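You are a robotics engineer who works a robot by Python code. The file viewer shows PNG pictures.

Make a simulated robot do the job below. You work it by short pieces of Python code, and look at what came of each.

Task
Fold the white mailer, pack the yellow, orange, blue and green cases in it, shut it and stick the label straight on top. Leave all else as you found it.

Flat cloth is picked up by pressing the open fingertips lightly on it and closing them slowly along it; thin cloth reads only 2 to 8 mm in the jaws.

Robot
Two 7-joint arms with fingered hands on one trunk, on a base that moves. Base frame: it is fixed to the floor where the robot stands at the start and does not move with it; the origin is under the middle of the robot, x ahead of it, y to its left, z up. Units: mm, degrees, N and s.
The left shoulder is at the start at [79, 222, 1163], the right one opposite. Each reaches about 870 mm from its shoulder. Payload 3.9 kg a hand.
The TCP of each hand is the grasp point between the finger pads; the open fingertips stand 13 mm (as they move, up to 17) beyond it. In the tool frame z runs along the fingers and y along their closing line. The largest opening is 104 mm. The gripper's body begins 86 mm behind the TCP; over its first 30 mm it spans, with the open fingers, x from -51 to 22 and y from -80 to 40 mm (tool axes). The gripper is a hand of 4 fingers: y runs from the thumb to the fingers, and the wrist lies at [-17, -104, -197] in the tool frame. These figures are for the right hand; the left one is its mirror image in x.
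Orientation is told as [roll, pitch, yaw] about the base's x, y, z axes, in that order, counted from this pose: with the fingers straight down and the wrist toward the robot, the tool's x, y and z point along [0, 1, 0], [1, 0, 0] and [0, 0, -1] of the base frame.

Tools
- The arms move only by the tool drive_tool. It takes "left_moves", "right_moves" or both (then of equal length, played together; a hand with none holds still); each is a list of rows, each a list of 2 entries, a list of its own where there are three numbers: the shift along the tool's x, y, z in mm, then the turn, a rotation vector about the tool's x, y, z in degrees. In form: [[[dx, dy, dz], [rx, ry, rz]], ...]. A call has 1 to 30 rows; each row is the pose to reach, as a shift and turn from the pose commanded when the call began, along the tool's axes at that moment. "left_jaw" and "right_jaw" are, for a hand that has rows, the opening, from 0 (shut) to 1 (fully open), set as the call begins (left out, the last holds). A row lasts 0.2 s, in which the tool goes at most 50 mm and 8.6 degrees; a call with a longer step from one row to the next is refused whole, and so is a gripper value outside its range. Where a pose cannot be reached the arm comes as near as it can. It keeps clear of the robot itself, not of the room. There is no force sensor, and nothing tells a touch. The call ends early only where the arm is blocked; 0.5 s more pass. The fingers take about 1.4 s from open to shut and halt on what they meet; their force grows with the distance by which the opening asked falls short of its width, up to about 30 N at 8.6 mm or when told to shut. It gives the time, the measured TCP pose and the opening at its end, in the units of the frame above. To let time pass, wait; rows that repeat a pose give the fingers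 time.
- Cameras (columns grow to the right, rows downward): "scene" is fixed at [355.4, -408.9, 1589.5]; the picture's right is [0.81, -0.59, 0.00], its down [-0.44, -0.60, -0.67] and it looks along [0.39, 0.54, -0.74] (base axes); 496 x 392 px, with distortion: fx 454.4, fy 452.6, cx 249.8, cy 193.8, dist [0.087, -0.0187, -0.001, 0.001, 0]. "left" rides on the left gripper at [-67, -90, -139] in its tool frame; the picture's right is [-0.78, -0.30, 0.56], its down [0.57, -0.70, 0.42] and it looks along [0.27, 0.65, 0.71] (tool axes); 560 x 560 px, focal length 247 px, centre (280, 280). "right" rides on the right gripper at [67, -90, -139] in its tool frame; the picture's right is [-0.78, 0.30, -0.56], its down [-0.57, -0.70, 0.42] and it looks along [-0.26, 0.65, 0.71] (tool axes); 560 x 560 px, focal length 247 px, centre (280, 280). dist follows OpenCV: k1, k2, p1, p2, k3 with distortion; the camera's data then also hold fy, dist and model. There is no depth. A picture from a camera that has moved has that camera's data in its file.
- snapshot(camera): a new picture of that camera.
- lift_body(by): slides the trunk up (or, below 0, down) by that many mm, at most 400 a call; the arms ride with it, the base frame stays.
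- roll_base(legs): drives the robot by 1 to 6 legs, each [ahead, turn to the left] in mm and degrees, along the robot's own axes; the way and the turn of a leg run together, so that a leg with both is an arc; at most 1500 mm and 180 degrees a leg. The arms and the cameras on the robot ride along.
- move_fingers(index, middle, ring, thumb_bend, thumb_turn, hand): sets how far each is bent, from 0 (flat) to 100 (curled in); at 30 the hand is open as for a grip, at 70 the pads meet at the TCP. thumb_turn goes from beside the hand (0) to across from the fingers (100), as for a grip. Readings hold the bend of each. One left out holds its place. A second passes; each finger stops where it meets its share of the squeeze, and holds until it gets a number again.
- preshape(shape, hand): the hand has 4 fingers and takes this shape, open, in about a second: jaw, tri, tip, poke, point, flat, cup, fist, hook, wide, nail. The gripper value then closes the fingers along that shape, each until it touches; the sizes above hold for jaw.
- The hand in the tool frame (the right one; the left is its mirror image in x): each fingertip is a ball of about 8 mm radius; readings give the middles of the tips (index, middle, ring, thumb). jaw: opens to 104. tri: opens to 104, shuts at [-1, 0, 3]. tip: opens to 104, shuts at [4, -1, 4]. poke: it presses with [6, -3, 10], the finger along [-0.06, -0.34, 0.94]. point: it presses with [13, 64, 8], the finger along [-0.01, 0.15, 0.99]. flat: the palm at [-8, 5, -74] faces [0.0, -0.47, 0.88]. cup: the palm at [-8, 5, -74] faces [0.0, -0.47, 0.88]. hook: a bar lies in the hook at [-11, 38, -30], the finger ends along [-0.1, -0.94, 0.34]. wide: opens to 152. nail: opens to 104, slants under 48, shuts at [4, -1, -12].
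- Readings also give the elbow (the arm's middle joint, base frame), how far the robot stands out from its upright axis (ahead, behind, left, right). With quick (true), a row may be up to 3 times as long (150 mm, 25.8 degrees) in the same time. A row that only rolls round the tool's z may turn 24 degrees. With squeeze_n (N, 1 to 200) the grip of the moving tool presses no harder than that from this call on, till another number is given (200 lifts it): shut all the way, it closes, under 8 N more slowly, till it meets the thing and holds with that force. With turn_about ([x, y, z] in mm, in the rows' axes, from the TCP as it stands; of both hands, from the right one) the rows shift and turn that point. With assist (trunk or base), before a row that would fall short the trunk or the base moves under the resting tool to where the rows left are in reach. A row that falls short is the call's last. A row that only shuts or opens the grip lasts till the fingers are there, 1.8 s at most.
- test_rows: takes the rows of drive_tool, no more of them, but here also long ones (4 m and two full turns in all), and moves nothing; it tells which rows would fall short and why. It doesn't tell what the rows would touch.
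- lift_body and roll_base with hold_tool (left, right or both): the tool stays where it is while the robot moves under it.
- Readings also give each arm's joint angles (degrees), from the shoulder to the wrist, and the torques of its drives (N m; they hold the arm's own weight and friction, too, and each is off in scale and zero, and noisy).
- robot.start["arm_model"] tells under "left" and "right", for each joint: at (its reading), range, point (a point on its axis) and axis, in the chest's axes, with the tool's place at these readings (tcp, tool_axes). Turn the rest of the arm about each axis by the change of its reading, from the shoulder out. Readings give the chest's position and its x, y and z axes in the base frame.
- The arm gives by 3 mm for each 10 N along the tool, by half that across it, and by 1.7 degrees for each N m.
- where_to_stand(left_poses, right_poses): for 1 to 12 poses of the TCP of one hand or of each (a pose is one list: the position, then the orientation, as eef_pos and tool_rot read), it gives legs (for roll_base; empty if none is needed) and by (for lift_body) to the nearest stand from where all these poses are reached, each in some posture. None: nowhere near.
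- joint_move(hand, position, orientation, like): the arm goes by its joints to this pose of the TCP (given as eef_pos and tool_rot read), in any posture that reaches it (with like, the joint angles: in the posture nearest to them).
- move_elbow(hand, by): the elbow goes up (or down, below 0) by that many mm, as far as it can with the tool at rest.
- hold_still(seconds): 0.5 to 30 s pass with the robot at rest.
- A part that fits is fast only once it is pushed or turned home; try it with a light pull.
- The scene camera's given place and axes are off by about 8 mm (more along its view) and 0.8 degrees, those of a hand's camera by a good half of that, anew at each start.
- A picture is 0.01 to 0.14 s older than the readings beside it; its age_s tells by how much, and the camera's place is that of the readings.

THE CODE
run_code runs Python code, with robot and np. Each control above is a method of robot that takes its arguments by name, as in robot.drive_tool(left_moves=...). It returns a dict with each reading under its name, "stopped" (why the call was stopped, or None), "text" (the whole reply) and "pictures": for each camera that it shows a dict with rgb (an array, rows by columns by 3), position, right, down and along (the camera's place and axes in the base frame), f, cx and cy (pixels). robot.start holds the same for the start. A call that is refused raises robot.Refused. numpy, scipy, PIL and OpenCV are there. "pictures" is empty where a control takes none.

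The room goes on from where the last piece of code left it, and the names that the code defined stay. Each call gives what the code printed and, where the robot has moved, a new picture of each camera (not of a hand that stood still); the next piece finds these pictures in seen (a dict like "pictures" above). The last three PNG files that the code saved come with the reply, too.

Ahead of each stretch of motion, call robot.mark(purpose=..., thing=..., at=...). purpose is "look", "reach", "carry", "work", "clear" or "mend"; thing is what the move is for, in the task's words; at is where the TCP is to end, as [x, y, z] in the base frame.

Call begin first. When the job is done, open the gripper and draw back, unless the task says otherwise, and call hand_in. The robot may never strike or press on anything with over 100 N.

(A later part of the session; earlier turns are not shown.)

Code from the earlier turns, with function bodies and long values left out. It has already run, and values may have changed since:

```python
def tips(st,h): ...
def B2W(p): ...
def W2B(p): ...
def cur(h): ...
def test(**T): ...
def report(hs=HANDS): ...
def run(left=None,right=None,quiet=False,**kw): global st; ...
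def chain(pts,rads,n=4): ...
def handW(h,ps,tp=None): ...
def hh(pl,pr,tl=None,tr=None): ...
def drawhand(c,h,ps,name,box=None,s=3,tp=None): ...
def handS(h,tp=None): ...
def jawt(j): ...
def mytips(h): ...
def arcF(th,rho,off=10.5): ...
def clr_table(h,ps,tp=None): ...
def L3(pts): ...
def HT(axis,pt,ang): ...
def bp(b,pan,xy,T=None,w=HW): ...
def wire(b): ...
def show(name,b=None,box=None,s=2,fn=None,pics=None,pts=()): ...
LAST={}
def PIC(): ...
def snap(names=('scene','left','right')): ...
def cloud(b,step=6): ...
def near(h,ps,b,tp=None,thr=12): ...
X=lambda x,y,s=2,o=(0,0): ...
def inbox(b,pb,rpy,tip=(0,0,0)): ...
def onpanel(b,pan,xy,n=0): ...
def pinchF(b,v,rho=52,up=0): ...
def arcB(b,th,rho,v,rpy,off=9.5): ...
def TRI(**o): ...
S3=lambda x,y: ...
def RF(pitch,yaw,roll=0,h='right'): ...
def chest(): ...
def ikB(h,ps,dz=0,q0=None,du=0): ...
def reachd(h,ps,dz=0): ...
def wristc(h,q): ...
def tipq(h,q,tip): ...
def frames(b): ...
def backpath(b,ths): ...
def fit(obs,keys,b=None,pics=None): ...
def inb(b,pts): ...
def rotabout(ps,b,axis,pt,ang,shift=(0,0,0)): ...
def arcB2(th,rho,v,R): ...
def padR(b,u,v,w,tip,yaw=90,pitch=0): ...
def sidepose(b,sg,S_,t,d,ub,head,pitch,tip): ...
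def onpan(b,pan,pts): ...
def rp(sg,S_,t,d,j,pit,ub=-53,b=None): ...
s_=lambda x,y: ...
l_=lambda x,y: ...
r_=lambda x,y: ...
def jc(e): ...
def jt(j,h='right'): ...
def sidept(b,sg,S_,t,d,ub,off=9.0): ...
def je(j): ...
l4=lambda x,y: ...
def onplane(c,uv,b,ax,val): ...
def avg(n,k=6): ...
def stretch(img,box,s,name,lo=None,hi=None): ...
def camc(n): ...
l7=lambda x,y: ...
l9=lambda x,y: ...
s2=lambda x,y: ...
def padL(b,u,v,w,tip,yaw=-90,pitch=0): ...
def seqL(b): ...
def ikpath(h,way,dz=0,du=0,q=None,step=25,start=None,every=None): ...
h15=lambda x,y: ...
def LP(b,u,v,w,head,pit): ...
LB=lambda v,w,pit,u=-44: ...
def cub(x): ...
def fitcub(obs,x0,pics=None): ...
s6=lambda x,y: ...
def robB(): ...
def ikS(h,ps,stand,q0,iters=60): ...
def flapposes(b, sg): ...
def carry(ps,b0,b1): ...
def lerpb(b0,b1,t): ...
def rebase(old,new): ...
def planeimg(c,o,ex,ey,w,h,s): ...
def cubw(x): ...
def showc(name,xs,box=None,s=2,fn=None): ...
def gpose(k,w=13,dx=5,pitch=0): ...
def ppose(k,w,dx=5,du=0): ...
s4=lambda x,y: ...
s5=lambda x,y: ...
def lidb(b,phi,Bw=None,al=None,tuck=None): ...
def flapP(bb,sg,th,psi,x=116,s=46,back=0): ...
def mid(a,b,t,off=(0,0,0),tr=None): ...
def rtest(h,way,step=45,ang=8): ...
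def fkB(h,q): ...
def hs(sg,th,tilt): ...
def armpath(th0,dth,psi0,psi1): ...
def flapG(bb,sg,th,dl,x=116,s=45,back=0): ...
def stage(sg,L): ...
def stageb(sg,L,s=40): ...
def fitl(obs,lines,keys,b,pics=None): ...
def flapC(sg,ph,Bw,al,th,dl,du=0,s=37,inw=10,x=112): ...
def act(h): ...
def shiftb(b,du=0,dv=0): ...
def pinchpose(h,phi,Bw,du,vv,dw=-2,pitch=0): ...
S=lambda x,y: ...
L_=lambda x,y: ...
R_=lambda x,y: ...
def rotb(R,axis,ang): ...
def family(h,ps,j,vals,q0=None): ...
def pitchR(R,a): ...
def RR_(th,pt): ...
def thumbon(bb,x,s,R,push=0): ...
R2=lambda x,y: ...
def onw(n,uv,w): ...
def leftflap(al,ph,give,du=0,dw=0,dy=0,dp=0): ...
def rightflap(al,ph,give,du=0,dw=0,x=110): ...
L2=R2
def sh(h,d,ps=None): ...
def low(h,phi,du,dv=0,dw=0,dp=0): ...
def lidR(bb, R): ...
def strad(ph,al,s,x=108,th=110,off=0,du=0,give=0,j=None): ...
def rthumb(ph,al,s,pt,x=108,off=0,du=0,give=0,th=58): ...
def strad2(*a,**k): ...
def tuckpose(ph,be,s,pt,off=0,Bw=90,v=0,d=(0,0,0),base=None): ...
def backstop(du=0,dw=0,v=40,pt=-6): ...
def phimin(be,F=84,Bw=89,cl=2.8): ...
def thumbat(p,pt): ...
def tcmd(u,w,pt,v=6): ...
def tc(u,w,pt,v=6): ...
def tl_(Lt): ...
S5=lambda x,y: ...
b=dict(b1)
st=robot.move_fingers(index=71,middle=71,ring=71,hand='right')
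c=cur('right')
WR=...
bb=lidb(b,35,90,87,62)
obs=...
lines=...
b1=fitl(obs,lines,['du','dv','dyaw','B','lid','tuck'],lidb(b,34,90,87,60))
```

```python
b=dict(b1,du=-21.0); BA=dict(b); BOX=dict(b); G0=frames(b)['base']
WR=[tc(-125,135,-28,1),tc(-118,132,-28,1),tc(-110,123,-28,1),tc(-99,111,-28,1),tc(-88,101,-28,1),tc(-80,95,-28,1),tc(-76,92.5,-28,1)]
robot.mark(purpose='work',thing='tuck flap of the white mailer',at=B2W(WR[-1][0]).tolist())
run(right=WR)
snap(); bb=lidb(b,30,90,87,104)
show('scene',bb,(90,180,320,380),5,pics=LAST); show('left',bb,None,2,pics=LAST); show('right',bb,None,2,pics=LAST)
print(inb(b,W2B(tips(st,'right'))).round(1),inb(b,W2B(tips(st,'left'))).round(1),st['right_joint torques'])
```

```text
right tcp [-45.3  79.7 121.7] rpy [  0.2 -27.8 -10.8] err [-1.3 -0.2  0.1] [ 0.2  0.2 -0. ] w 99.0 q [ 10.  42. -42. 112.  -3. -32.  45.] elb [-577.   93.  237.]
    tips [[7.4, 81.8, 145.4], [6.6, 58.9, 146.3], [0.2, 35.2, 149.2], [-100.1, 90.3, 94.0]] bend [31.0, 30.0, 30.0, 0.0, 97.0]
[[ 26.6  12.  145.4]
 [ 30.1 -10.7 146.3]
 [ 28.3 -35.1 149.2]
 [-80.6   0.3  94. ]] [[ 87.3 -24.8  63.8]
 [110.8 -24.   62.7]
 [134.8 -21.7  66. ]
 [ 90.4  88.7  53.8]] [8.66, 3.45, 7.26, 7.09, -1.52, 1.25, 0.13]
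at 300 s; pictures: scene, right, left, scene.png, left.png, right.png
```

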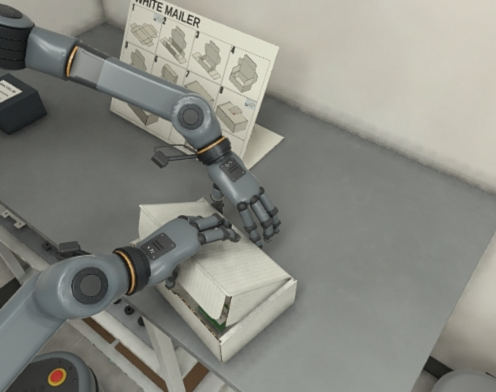

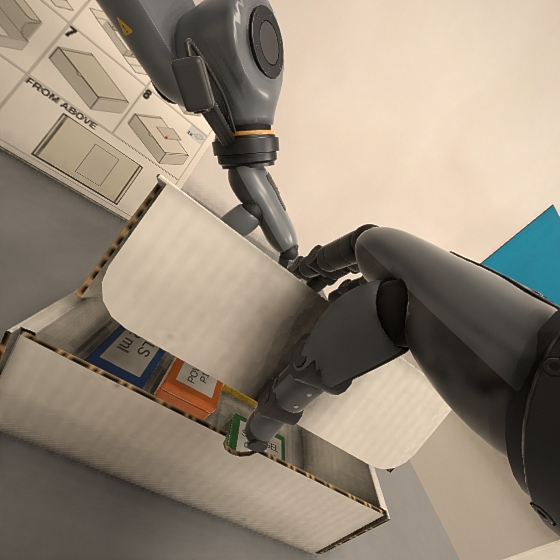

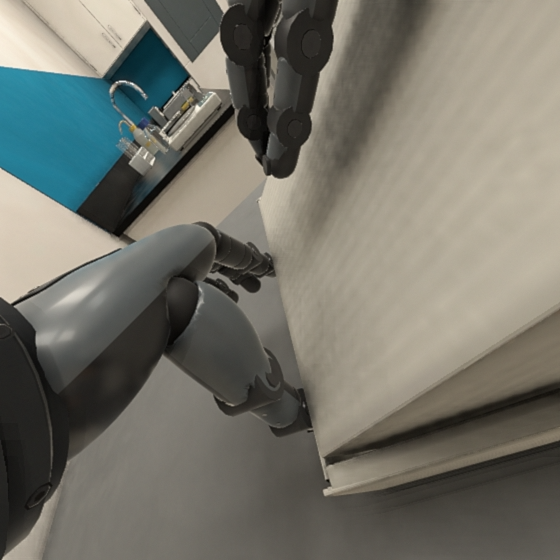

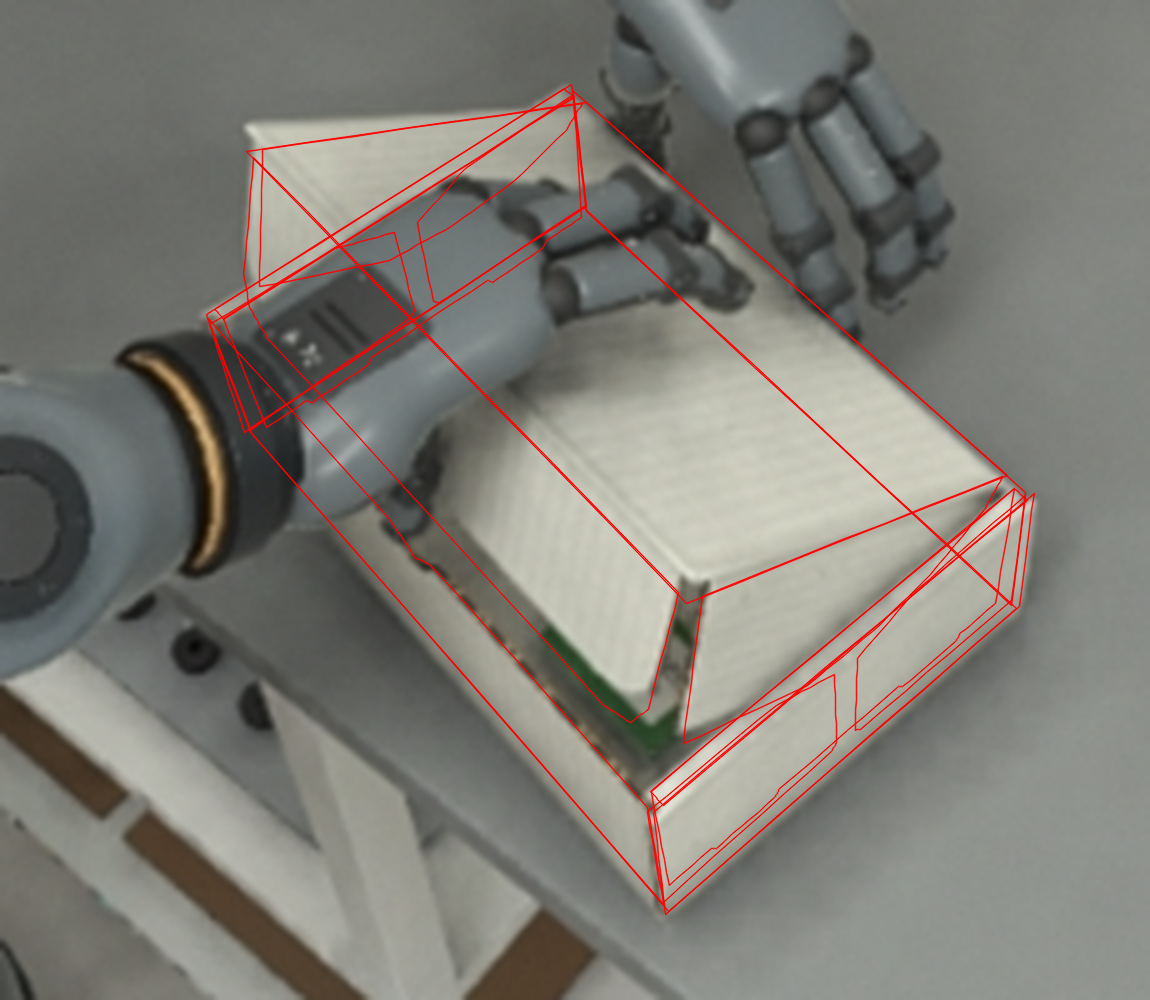

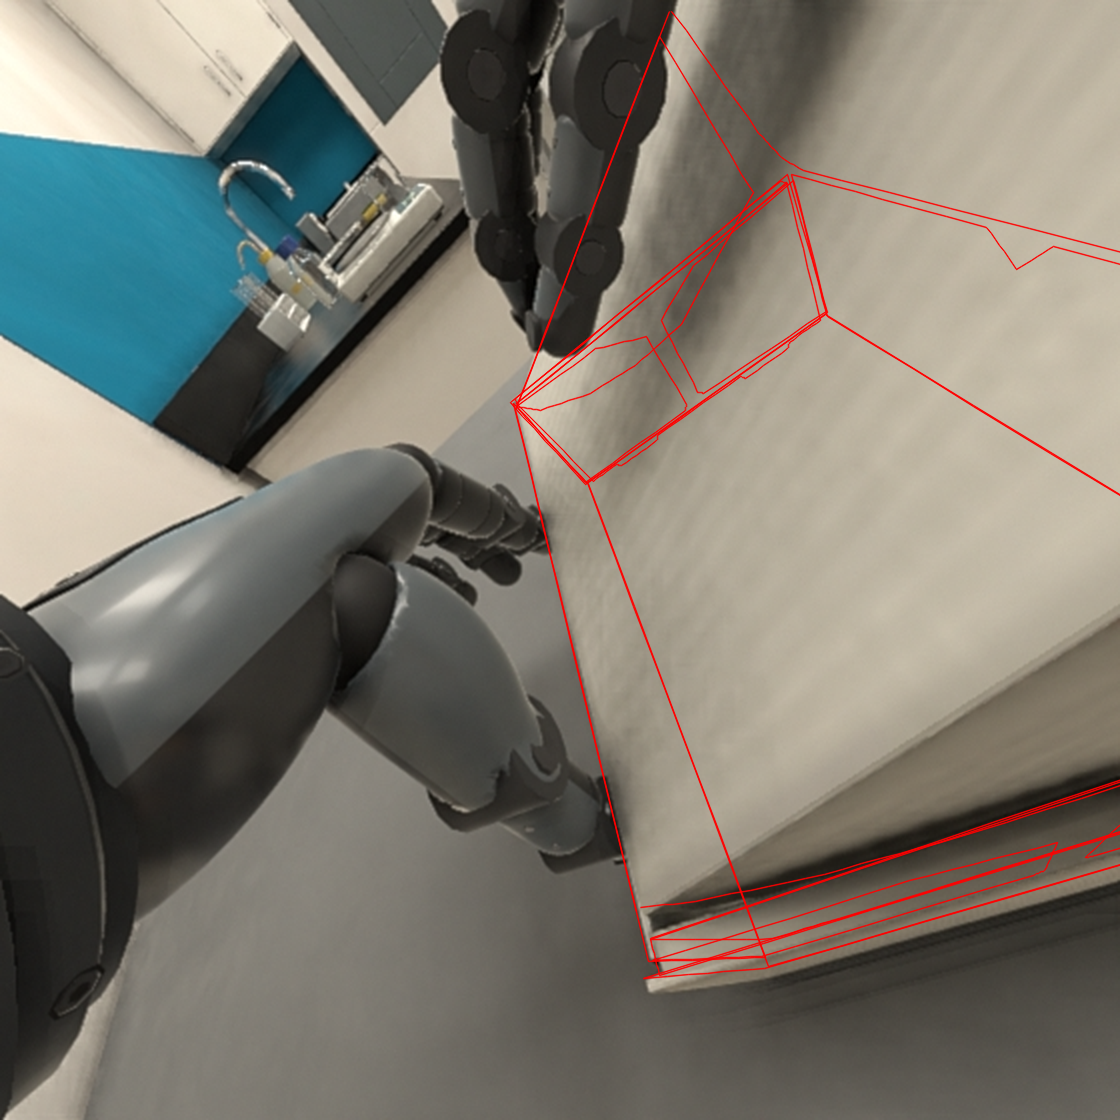

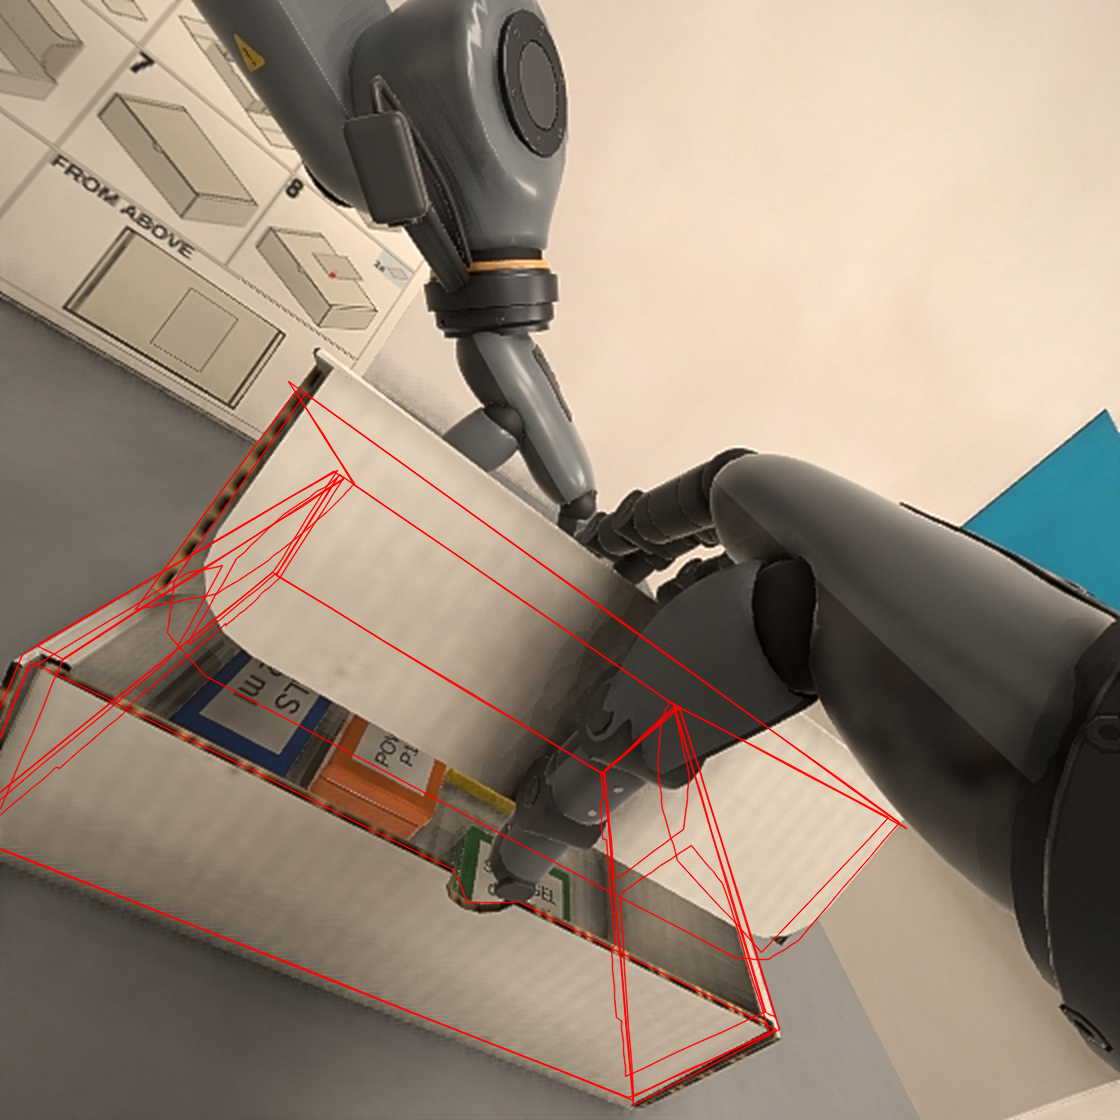

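```python
robot.mark(purpose='work',thing='lid and tuck flap of the white mailer',at=B2W(cur('right')[0]).tolist())
st=robot.move_fingers(index=68,middle=68,ring=68,hand='right'); print(st['stopped']); report()
snap(); bb=lidb(b,22,90,87,102)
show('scene',bb,(90,180,320,380),5,pics=LAST); show('left',bb,None,2,pics=LAST); show('right',bb,None,2,pics=LAST)
print(inb(b,W2B(tips(st,'right'))).round(1),inb(b,W2B(tips(st,'left'))).round(1),st['right_joint torques'])
```

```text
None
left tcp [79.6 91.7 60.1] rpy [  0.1  -5.9 -96.6] err [ 1.  -1.1 -1.9] [ 0.1 -0.1 -0.1] w 103.9 q [ 57.  28. -66.  46. -73.  37. 126.] elb [-11. 521. 340.]
    tips [[60.3, 34.7, 63.2], [83.5, 31.1, 62.1], [107.5, 28.9, 65.4], [86.6, 151.5, 53.2]] bend [30.0, 30.0, 30.0, 29.0, 97.0]
right tcp [-44.1  80.2 121.3] rpy [  0.3 -28.2 -10.6] err [-0.1  0.3 -0.3] [ 0.2 -0.2  0.2] w 62.7 q [ 10.  41. -42. 112.  -4. -32.  46.] elb [-575.   92.  235.]
    tips [[-20.1, 84.9, 124.9], [-26.4, 65.1, 125.8], [-35.0, 47.4, 128.2], [-91.6, 89.9, 93.2]] bend [54.0, 60.0, 63.0, 38.0, 97.0]
[[ -0.9   9.9 124.9]
 [ -3.5 -10.8 125.8]
 [ -8.6 -29.7 128.2]
 [-72.1   1.5  93.2]] [[ 87.3 -24.5  63.2]
 [110.8 -23.7  62.1]
 [134.8 -21.4  65.4]
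 [ 91.5  95.2  53.2]] [8.21, 4.9, 6.07, 6.39, -1.04, 0.3, 0.08]
at 301 s; pictures: scene, right, left, scene.png, left.png, right.png
```

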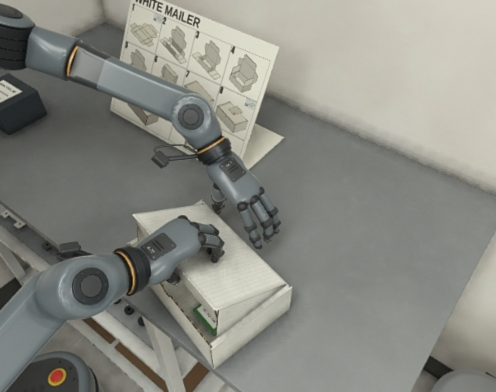

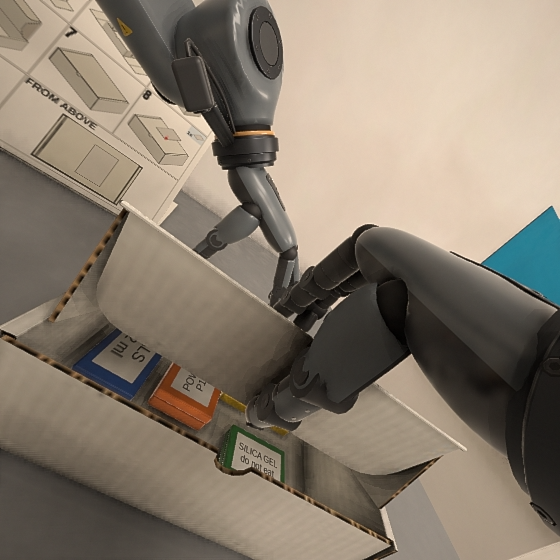

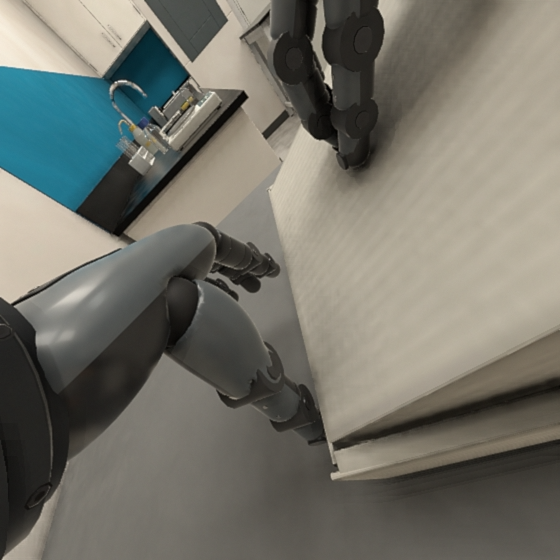

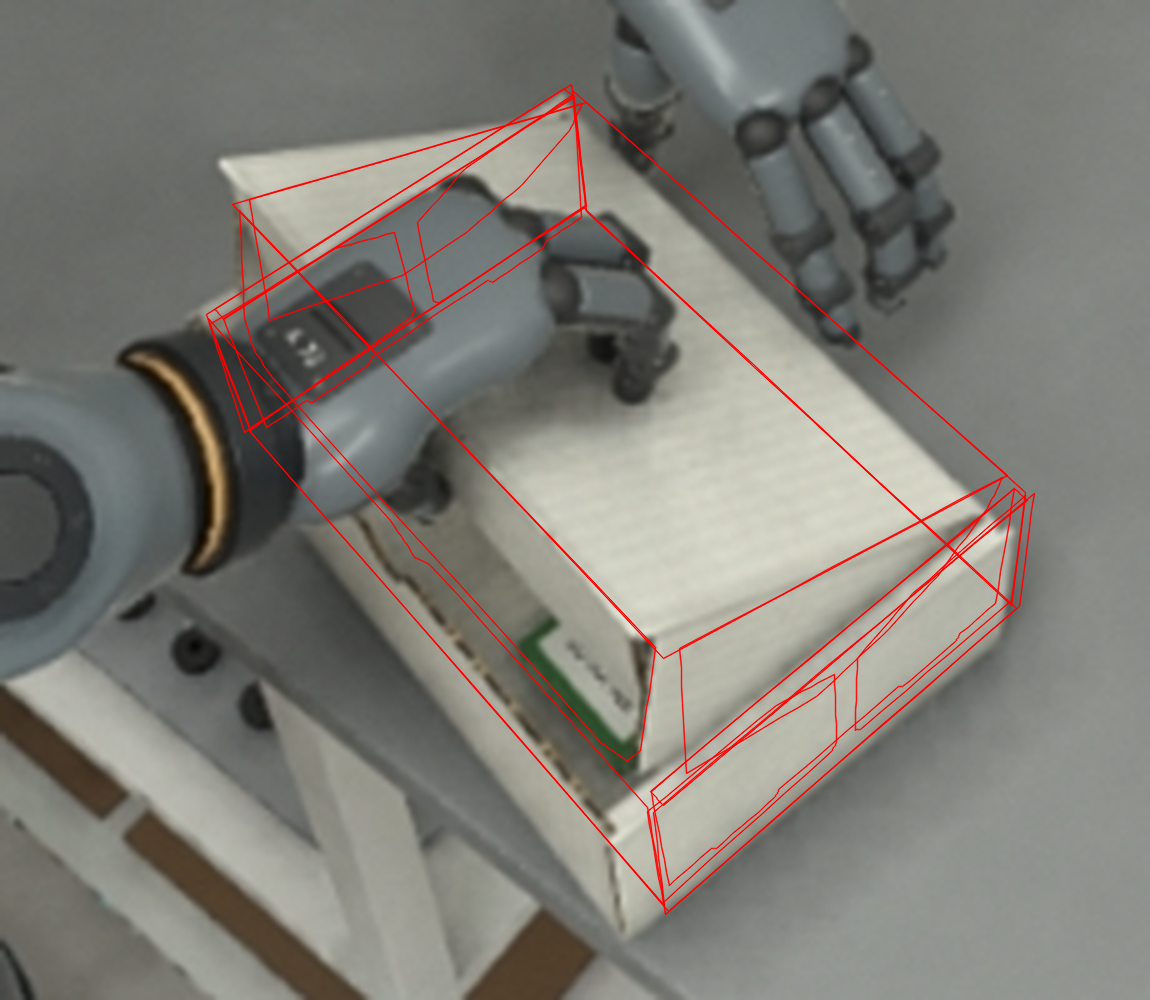

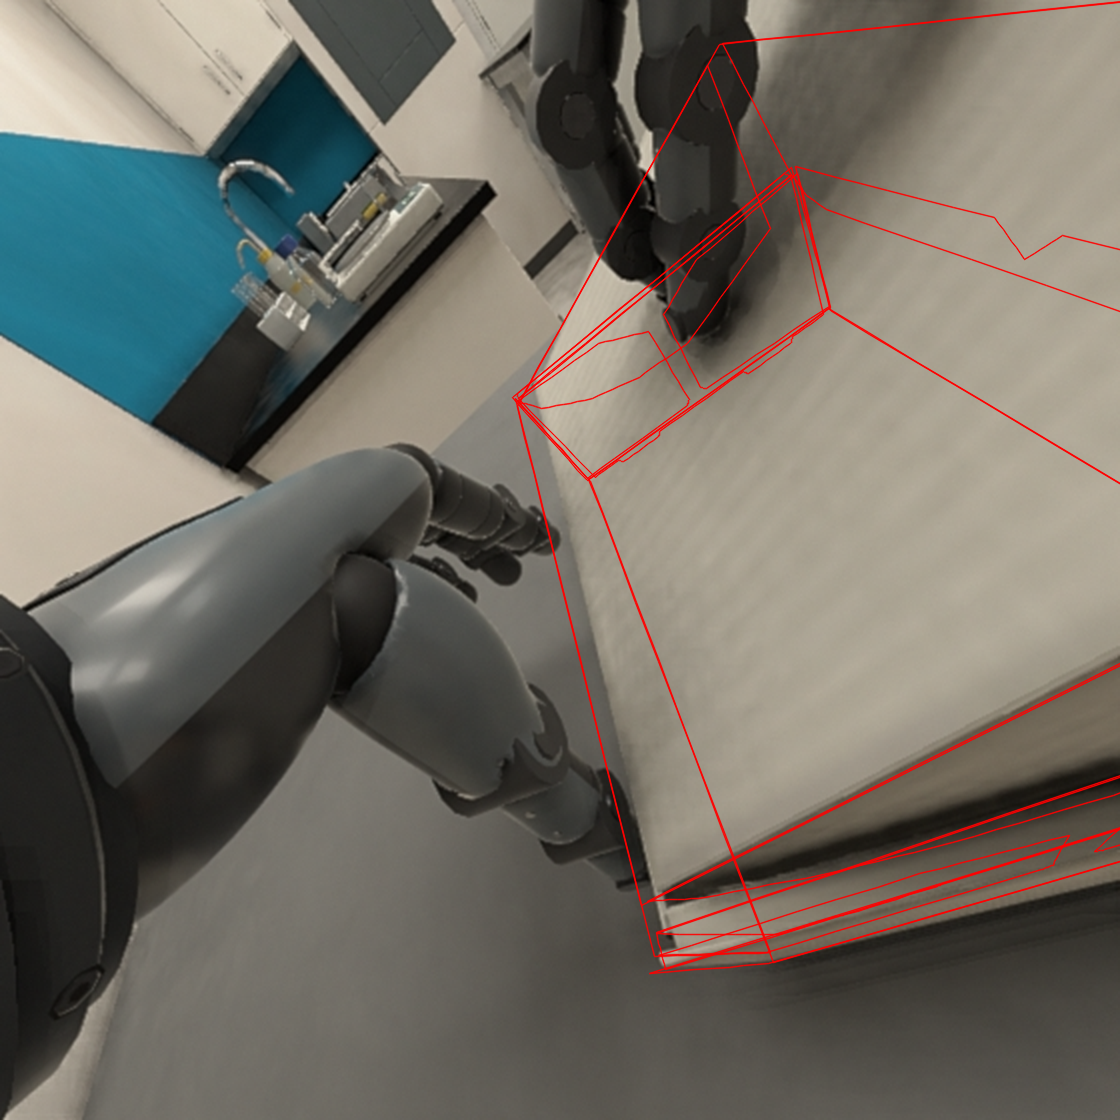

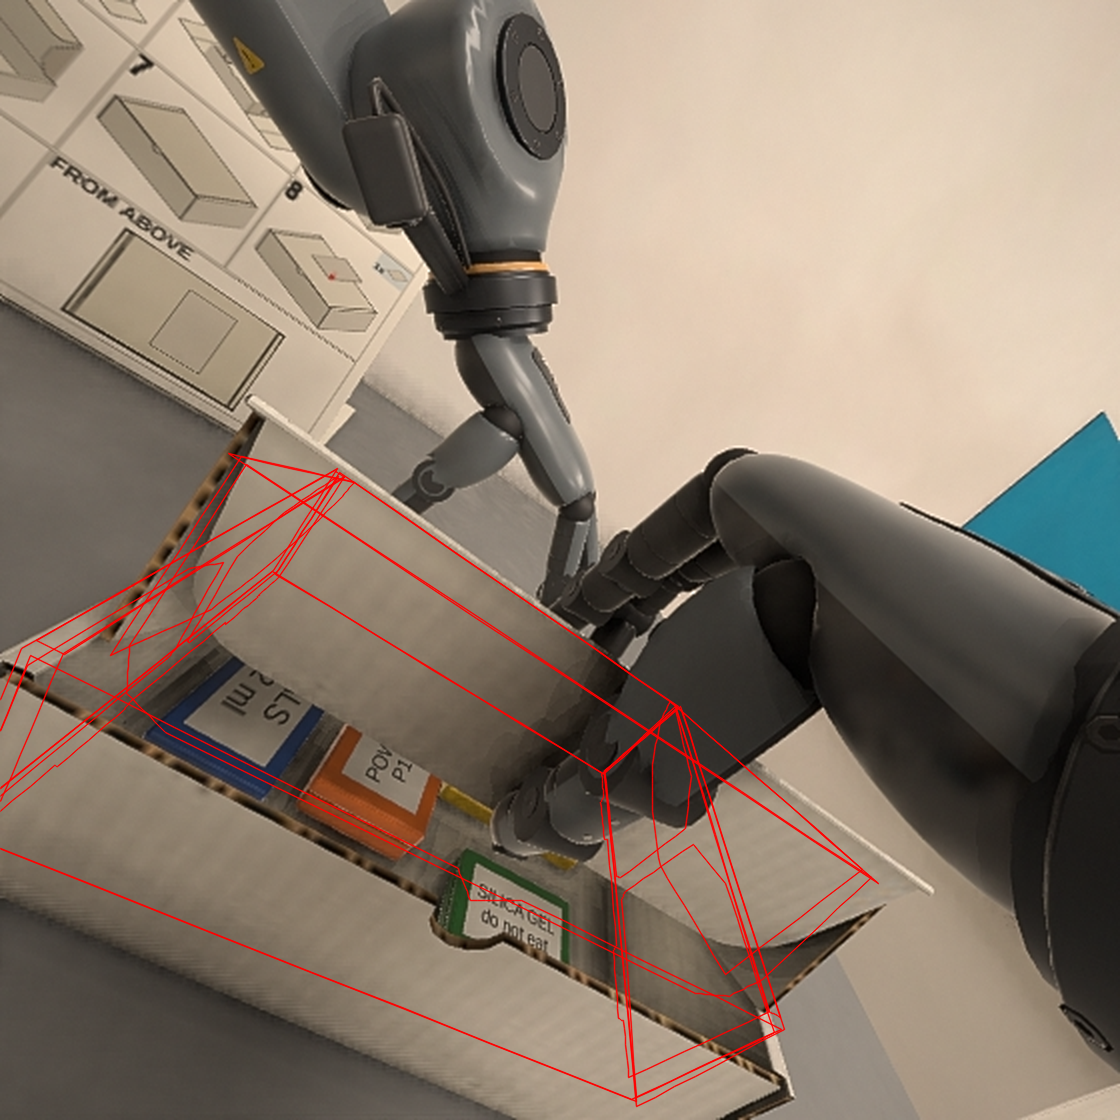

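```python
avg('scene',5); avg('right',3)
obs=[('scene','lid',(315,-114),S5(640,637)),('scene','lid',(315,114),S5(220,161)),('scene','SR',(82.5,-201),S5(1008,537)),('scene','SR',(-82.5,-125.2),S5(624,937)),('scene','SR',(-82.5,-201),S5(614,835)),('scene','SL',(-82.5,201),S5(190,316)),
('left','SL',(82.5,201),L2(665,952)),('left','lid',(156.5,-114),L2(540,376)),('right','lid',(315,114),R2(250,400)),('right','lid',(315,-114),R2(932,890)),('right','SR',(-82.5,-201),R2(792,1095)),('right','dL',(286,180),R2(105,637)),('right','dR',(286,-180),R2(765,1015))]
lines=[('right','tuck',(383,90),(383,-90),R2(330,718)),('right','tuck',(383,90),(383,-90),R2(660,912)),('scene','tuck',(383,90),(383,-90),S5(520,590)),('right','tuck',(315,110),(368,110),R2(215,520)),('right','tuck',(315,-110),(368,-110),R2(830,925)),('right','F',(-157,100),(-157,20),R2(250,812)),('right','F',(-157,-100),(-157,-20),R2(640,1005))]
b1=fitl(obs,lines,['du','dv','dyaw','B','lid','tuck','F'],lidb(shiftb(b,-15),28,90,87,128))
print('tip',inb(b1,bp(b1,'tuck',(383,0))),'crease',inb(b1,bp(b1,'tuck',(315,0))),inb(b1,W2B(tips(st,'right'))).round(1),inb(b1,W2B(tips(st,'left'))).round(1),st['right_fingertips'])
print(onpan(b1,'tuck',W2B(tips(st,'right'))).round(1)-[315,0,0],onpan(b1,'lid',W2B(tips(st,'right'))).round(1)-[156.5,0,0])
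show('right',b1,(0,180,480,560),2.5,pics=LAST,pts=W2B(tips(st,'right'))); show('right',None,(190,330,350,500),7,fn='z.png',pics=LAST); show('scene',b1,(90,180,320,380),5,pics=LAST,pts=W2B(tips(st,'right')))
```

```text
{'du': -31.7, 'dv': 75.3, 'dyaw': -12.9, 'B': 90.9, 'lid': 61.5, 'tuck': 121.4, 'F': 87.0} phi 27.5 res [3.5 3.3 1.8 1.  1.4 0.8 9.2 3.1 0.4 0.7 5.2 3.4 2.3 0.4 0.2 0.2 0.3 1.1 1.6 3.1]
tip [[-56.    0.   81.7]] crease [[-60.6   0.  149.6]] [[  9.2  11.9 124.9]
 [  7.4  -8.8 125.8]
 [  3.  -27.9 128.2]
 [-61.7   0.8  93.2]] [[ 98.7 -19.   63.2]
 [122.1 -17.4  62.1]
 [146.  -14.1  65.4]
 [ 98.2 100.8  53.2]] [[9.0, 21.8, 7.6], [-11.6, 19.9, 5.5], [-30.5, 16.5, 0.9], [0.8, -56.0, 1.9]]
[[ 29.3  11.9  68.9]
 [ 28.3  -8.8  67.2]
 [ 25.7 -27.9  63. ]
 [ 56.2   0.8  -3.9]] [[ 85.1  11.9  -9.7]
 [ 87.1  -8.8  -9.6]
 [ 92.  -27.9  -9.7]
 [133.2   0.8  51.2]]
at 301 s; pictures: right.png, z.png, scene.png
```

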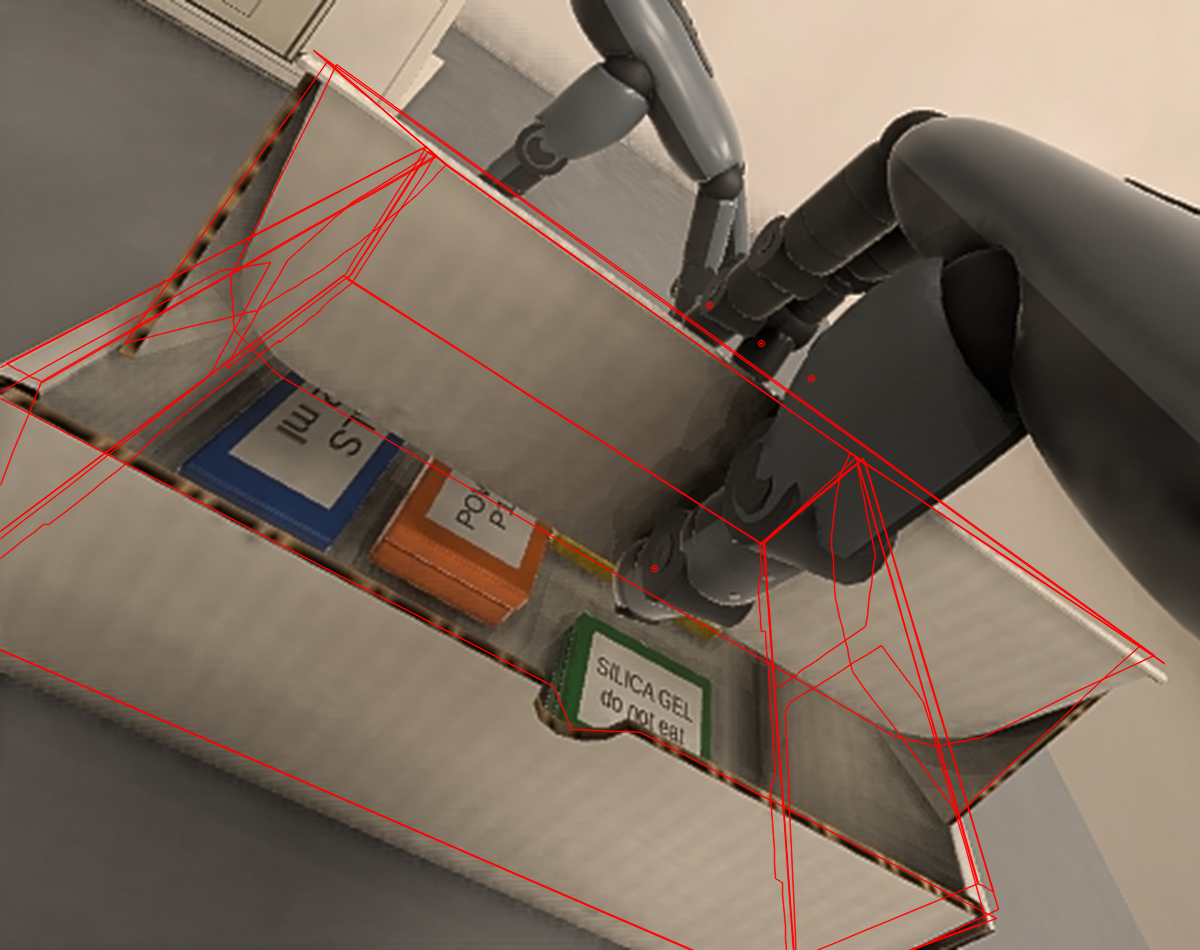

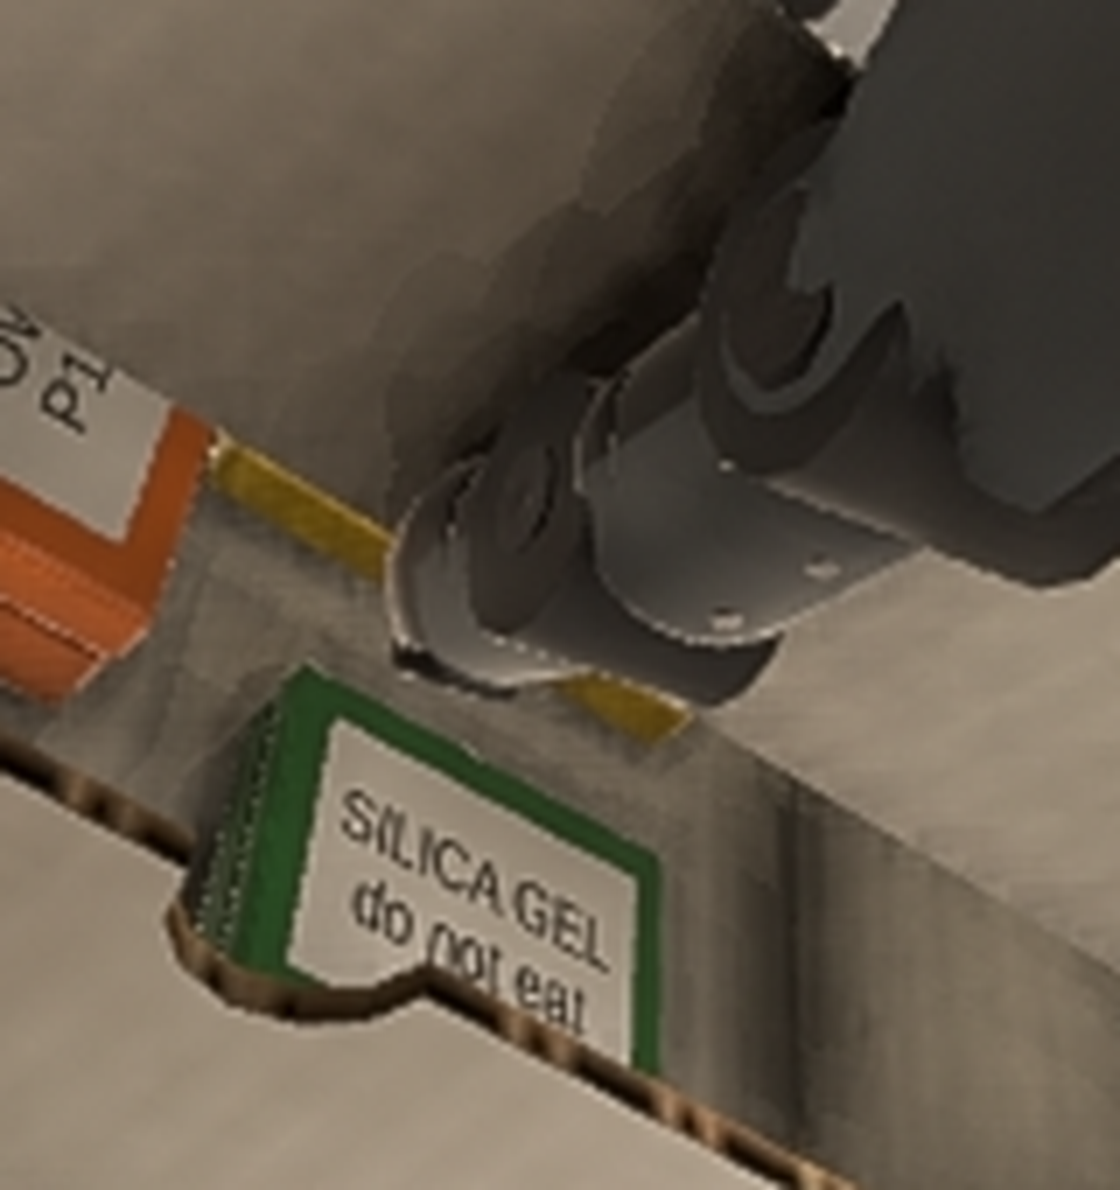

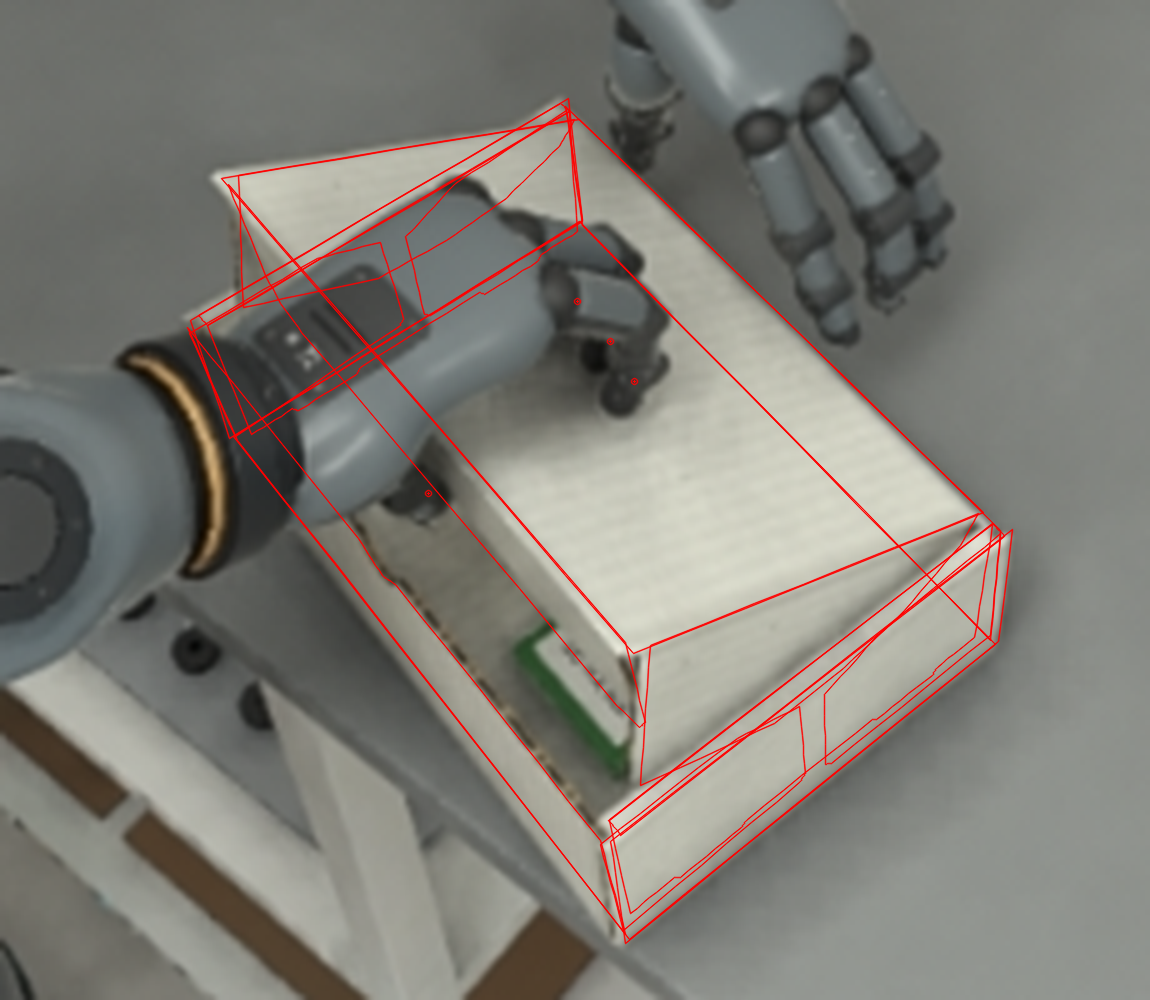

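```python
b=dict(b1); BA=dict(b); BOX=dict(b); G0=frames(b)['base']
hp=inb(b,bp(b,'lid',(156.5,0)))[0]; c=cur('right')
WR=[rotabout(c,b,(0,-1,0),hp,a) for a in (2,4.2,6.2)]
TP=np.array(st['right_fingertips'])
for ps in WR: print(inb(b,TP@ps[1].T+ps[0]).round(1).tolist())
assert inb(b,TP@WR[-1][1].T+WR[-1][0])[3,2]<85
robot.mark(purpose='work',thing='lid and tuck flap of the white mailer',at=B2W(WR[-1][0]).tolist())
run(right=WR)
snap(); bb=lidb(b,21.5,90.9,87,122)
show('scene',bb,(90,180,320,380),5,pics=LAST); show('right',bb,None,2,pics=LAST)
print(inb(b,W2B(tips(st,'right'))).round(1),inb(b,bp(bb,'tuck',(383,0))))
```

```text
[[7.7, 11.5, 122.6], [5.8, -9.1, 123.5], [1.3, -28.2, 125.8], [-62.1, 0.6, 88.6]]
[[6.0, 11.5, 119.8], [4.1, -9.1, 120.6], [-0.5, -28.2, 122.8], [-62.5, 0.6, 83.2]]
[[4.5, 11.5, 117.2], [2.6, -9.1, 118.0], [-2.1, -28.2, 119.9], [-62.7, 0.6, 78.2]]
right tcp [-49.   81.3 111.4] rpy [ -0.3 -34.4 -10.7] err [-0.8  0.4  0.1] [-0.  -0.2 -0.2] w 57.8 q [  3.  35. -38. 108. -14. -22.  46.] elb [-593.  128.  212.]
    tips [[-30.1, 85.7, 115.2], [-35.7, 67.1, 115.4], [-46.5, 50.5, 118.5], [-93.2, 90.5, 78.2]] bend [57.0, 63.0, 69.0, 39.0, 97.0]
[[ -0.8  10.5 115.2]
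 [ -2.2  -8.9 115.4]
 [ -8.9 -27.5 118.5]
 [-63.4   1.   78.2]] [[-55.1   0.   67.6]]
at 302 s; pictures: scene, right, scene.png, right.png
```

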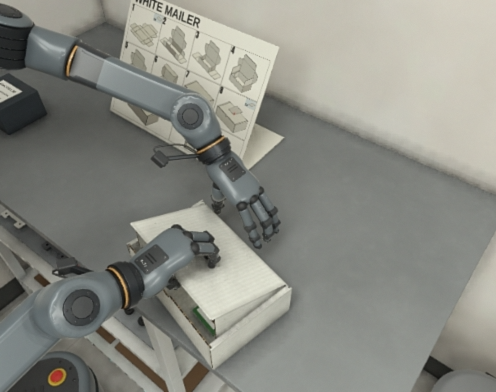

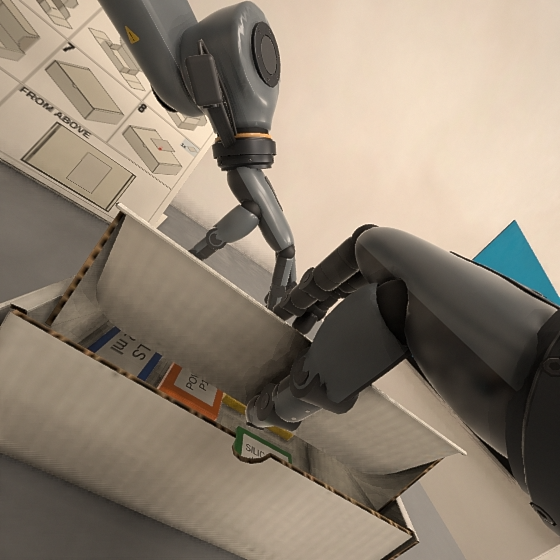

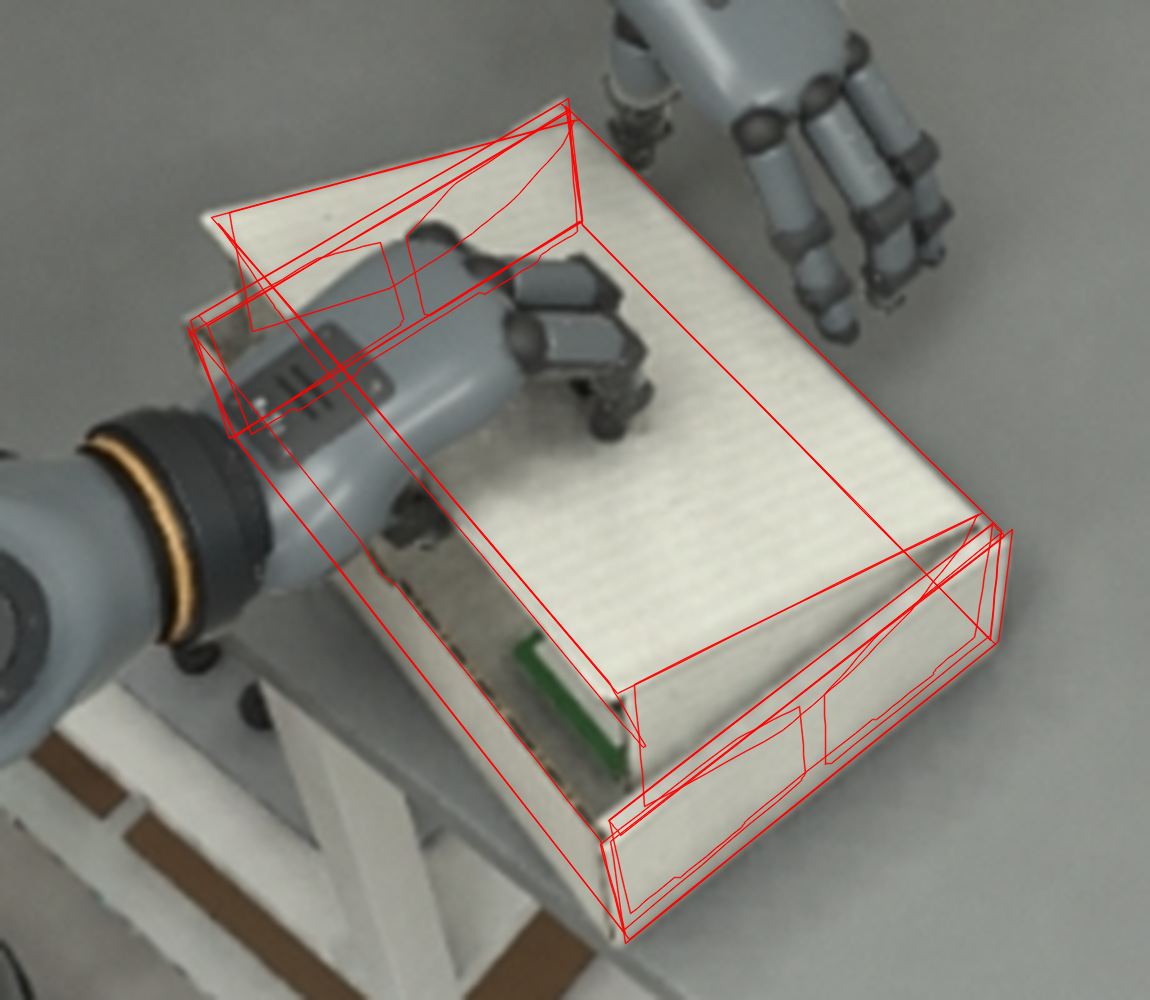

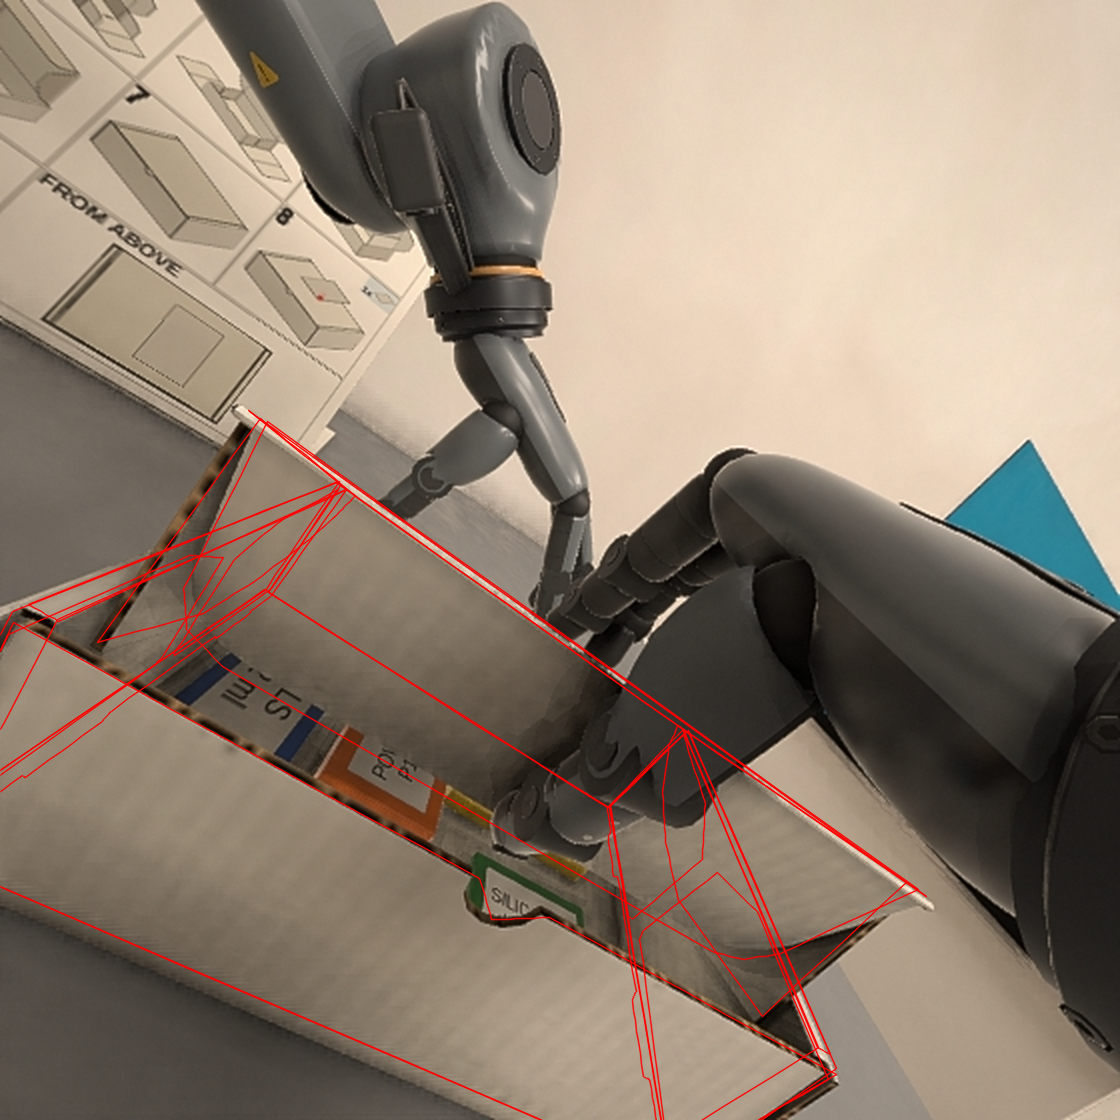

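```python
robot.mark(purpose='work',thing='tuck flap of the white mailer',at=B2W(cur('right')[0]).tolist())
st=robot.move_fingers(thumb_bend=0,hand='right'); print(st['stopped']); report(['right'])
snap(); bb=lidb(b,20,90.9,87,99)
show('scene',bb,(90,180,320,380),5,pics=LAST); show('right',bb,None,2,pics=LAST)
print(inb(b,W2B(tips(st,'right'))).round(1),st['right_fingertips'])
```

```text
None
right tcp [-48.7  81.4 111.2] rpy [ -0.1 -34.4 -10.7] err [-0.4  0.5 -0.1] [ 0.1 -0.2 -0.1] w 74.9 q [  3.  35. -38. 108. -14. -22.  46.] elb [-591.  135.  212.]
    tips [[-32.2, 86.0, 113.3], [-35.4, 67.2, 115.2], [-46.1, 50.6, 118.3], [-111.9, 93.7, 74.8]] bend [59.0, 63.0, 69.0, 5.0, 97.0]
[[ -2.9  10.3 113.3]
 [ -1.8  -8.7 115.2]
 [ -8.6 -27.4 118.3]
 [-82.3  -0.   74.8]] [[7.6, 13.9, 6.9], [-11.4, 15.2, 5.6], [-29.8, 10.8, -1.1], [0.3, -73.7, -6.3]]
at 304 s; pictures: scene, right, scene.png, right.png
```

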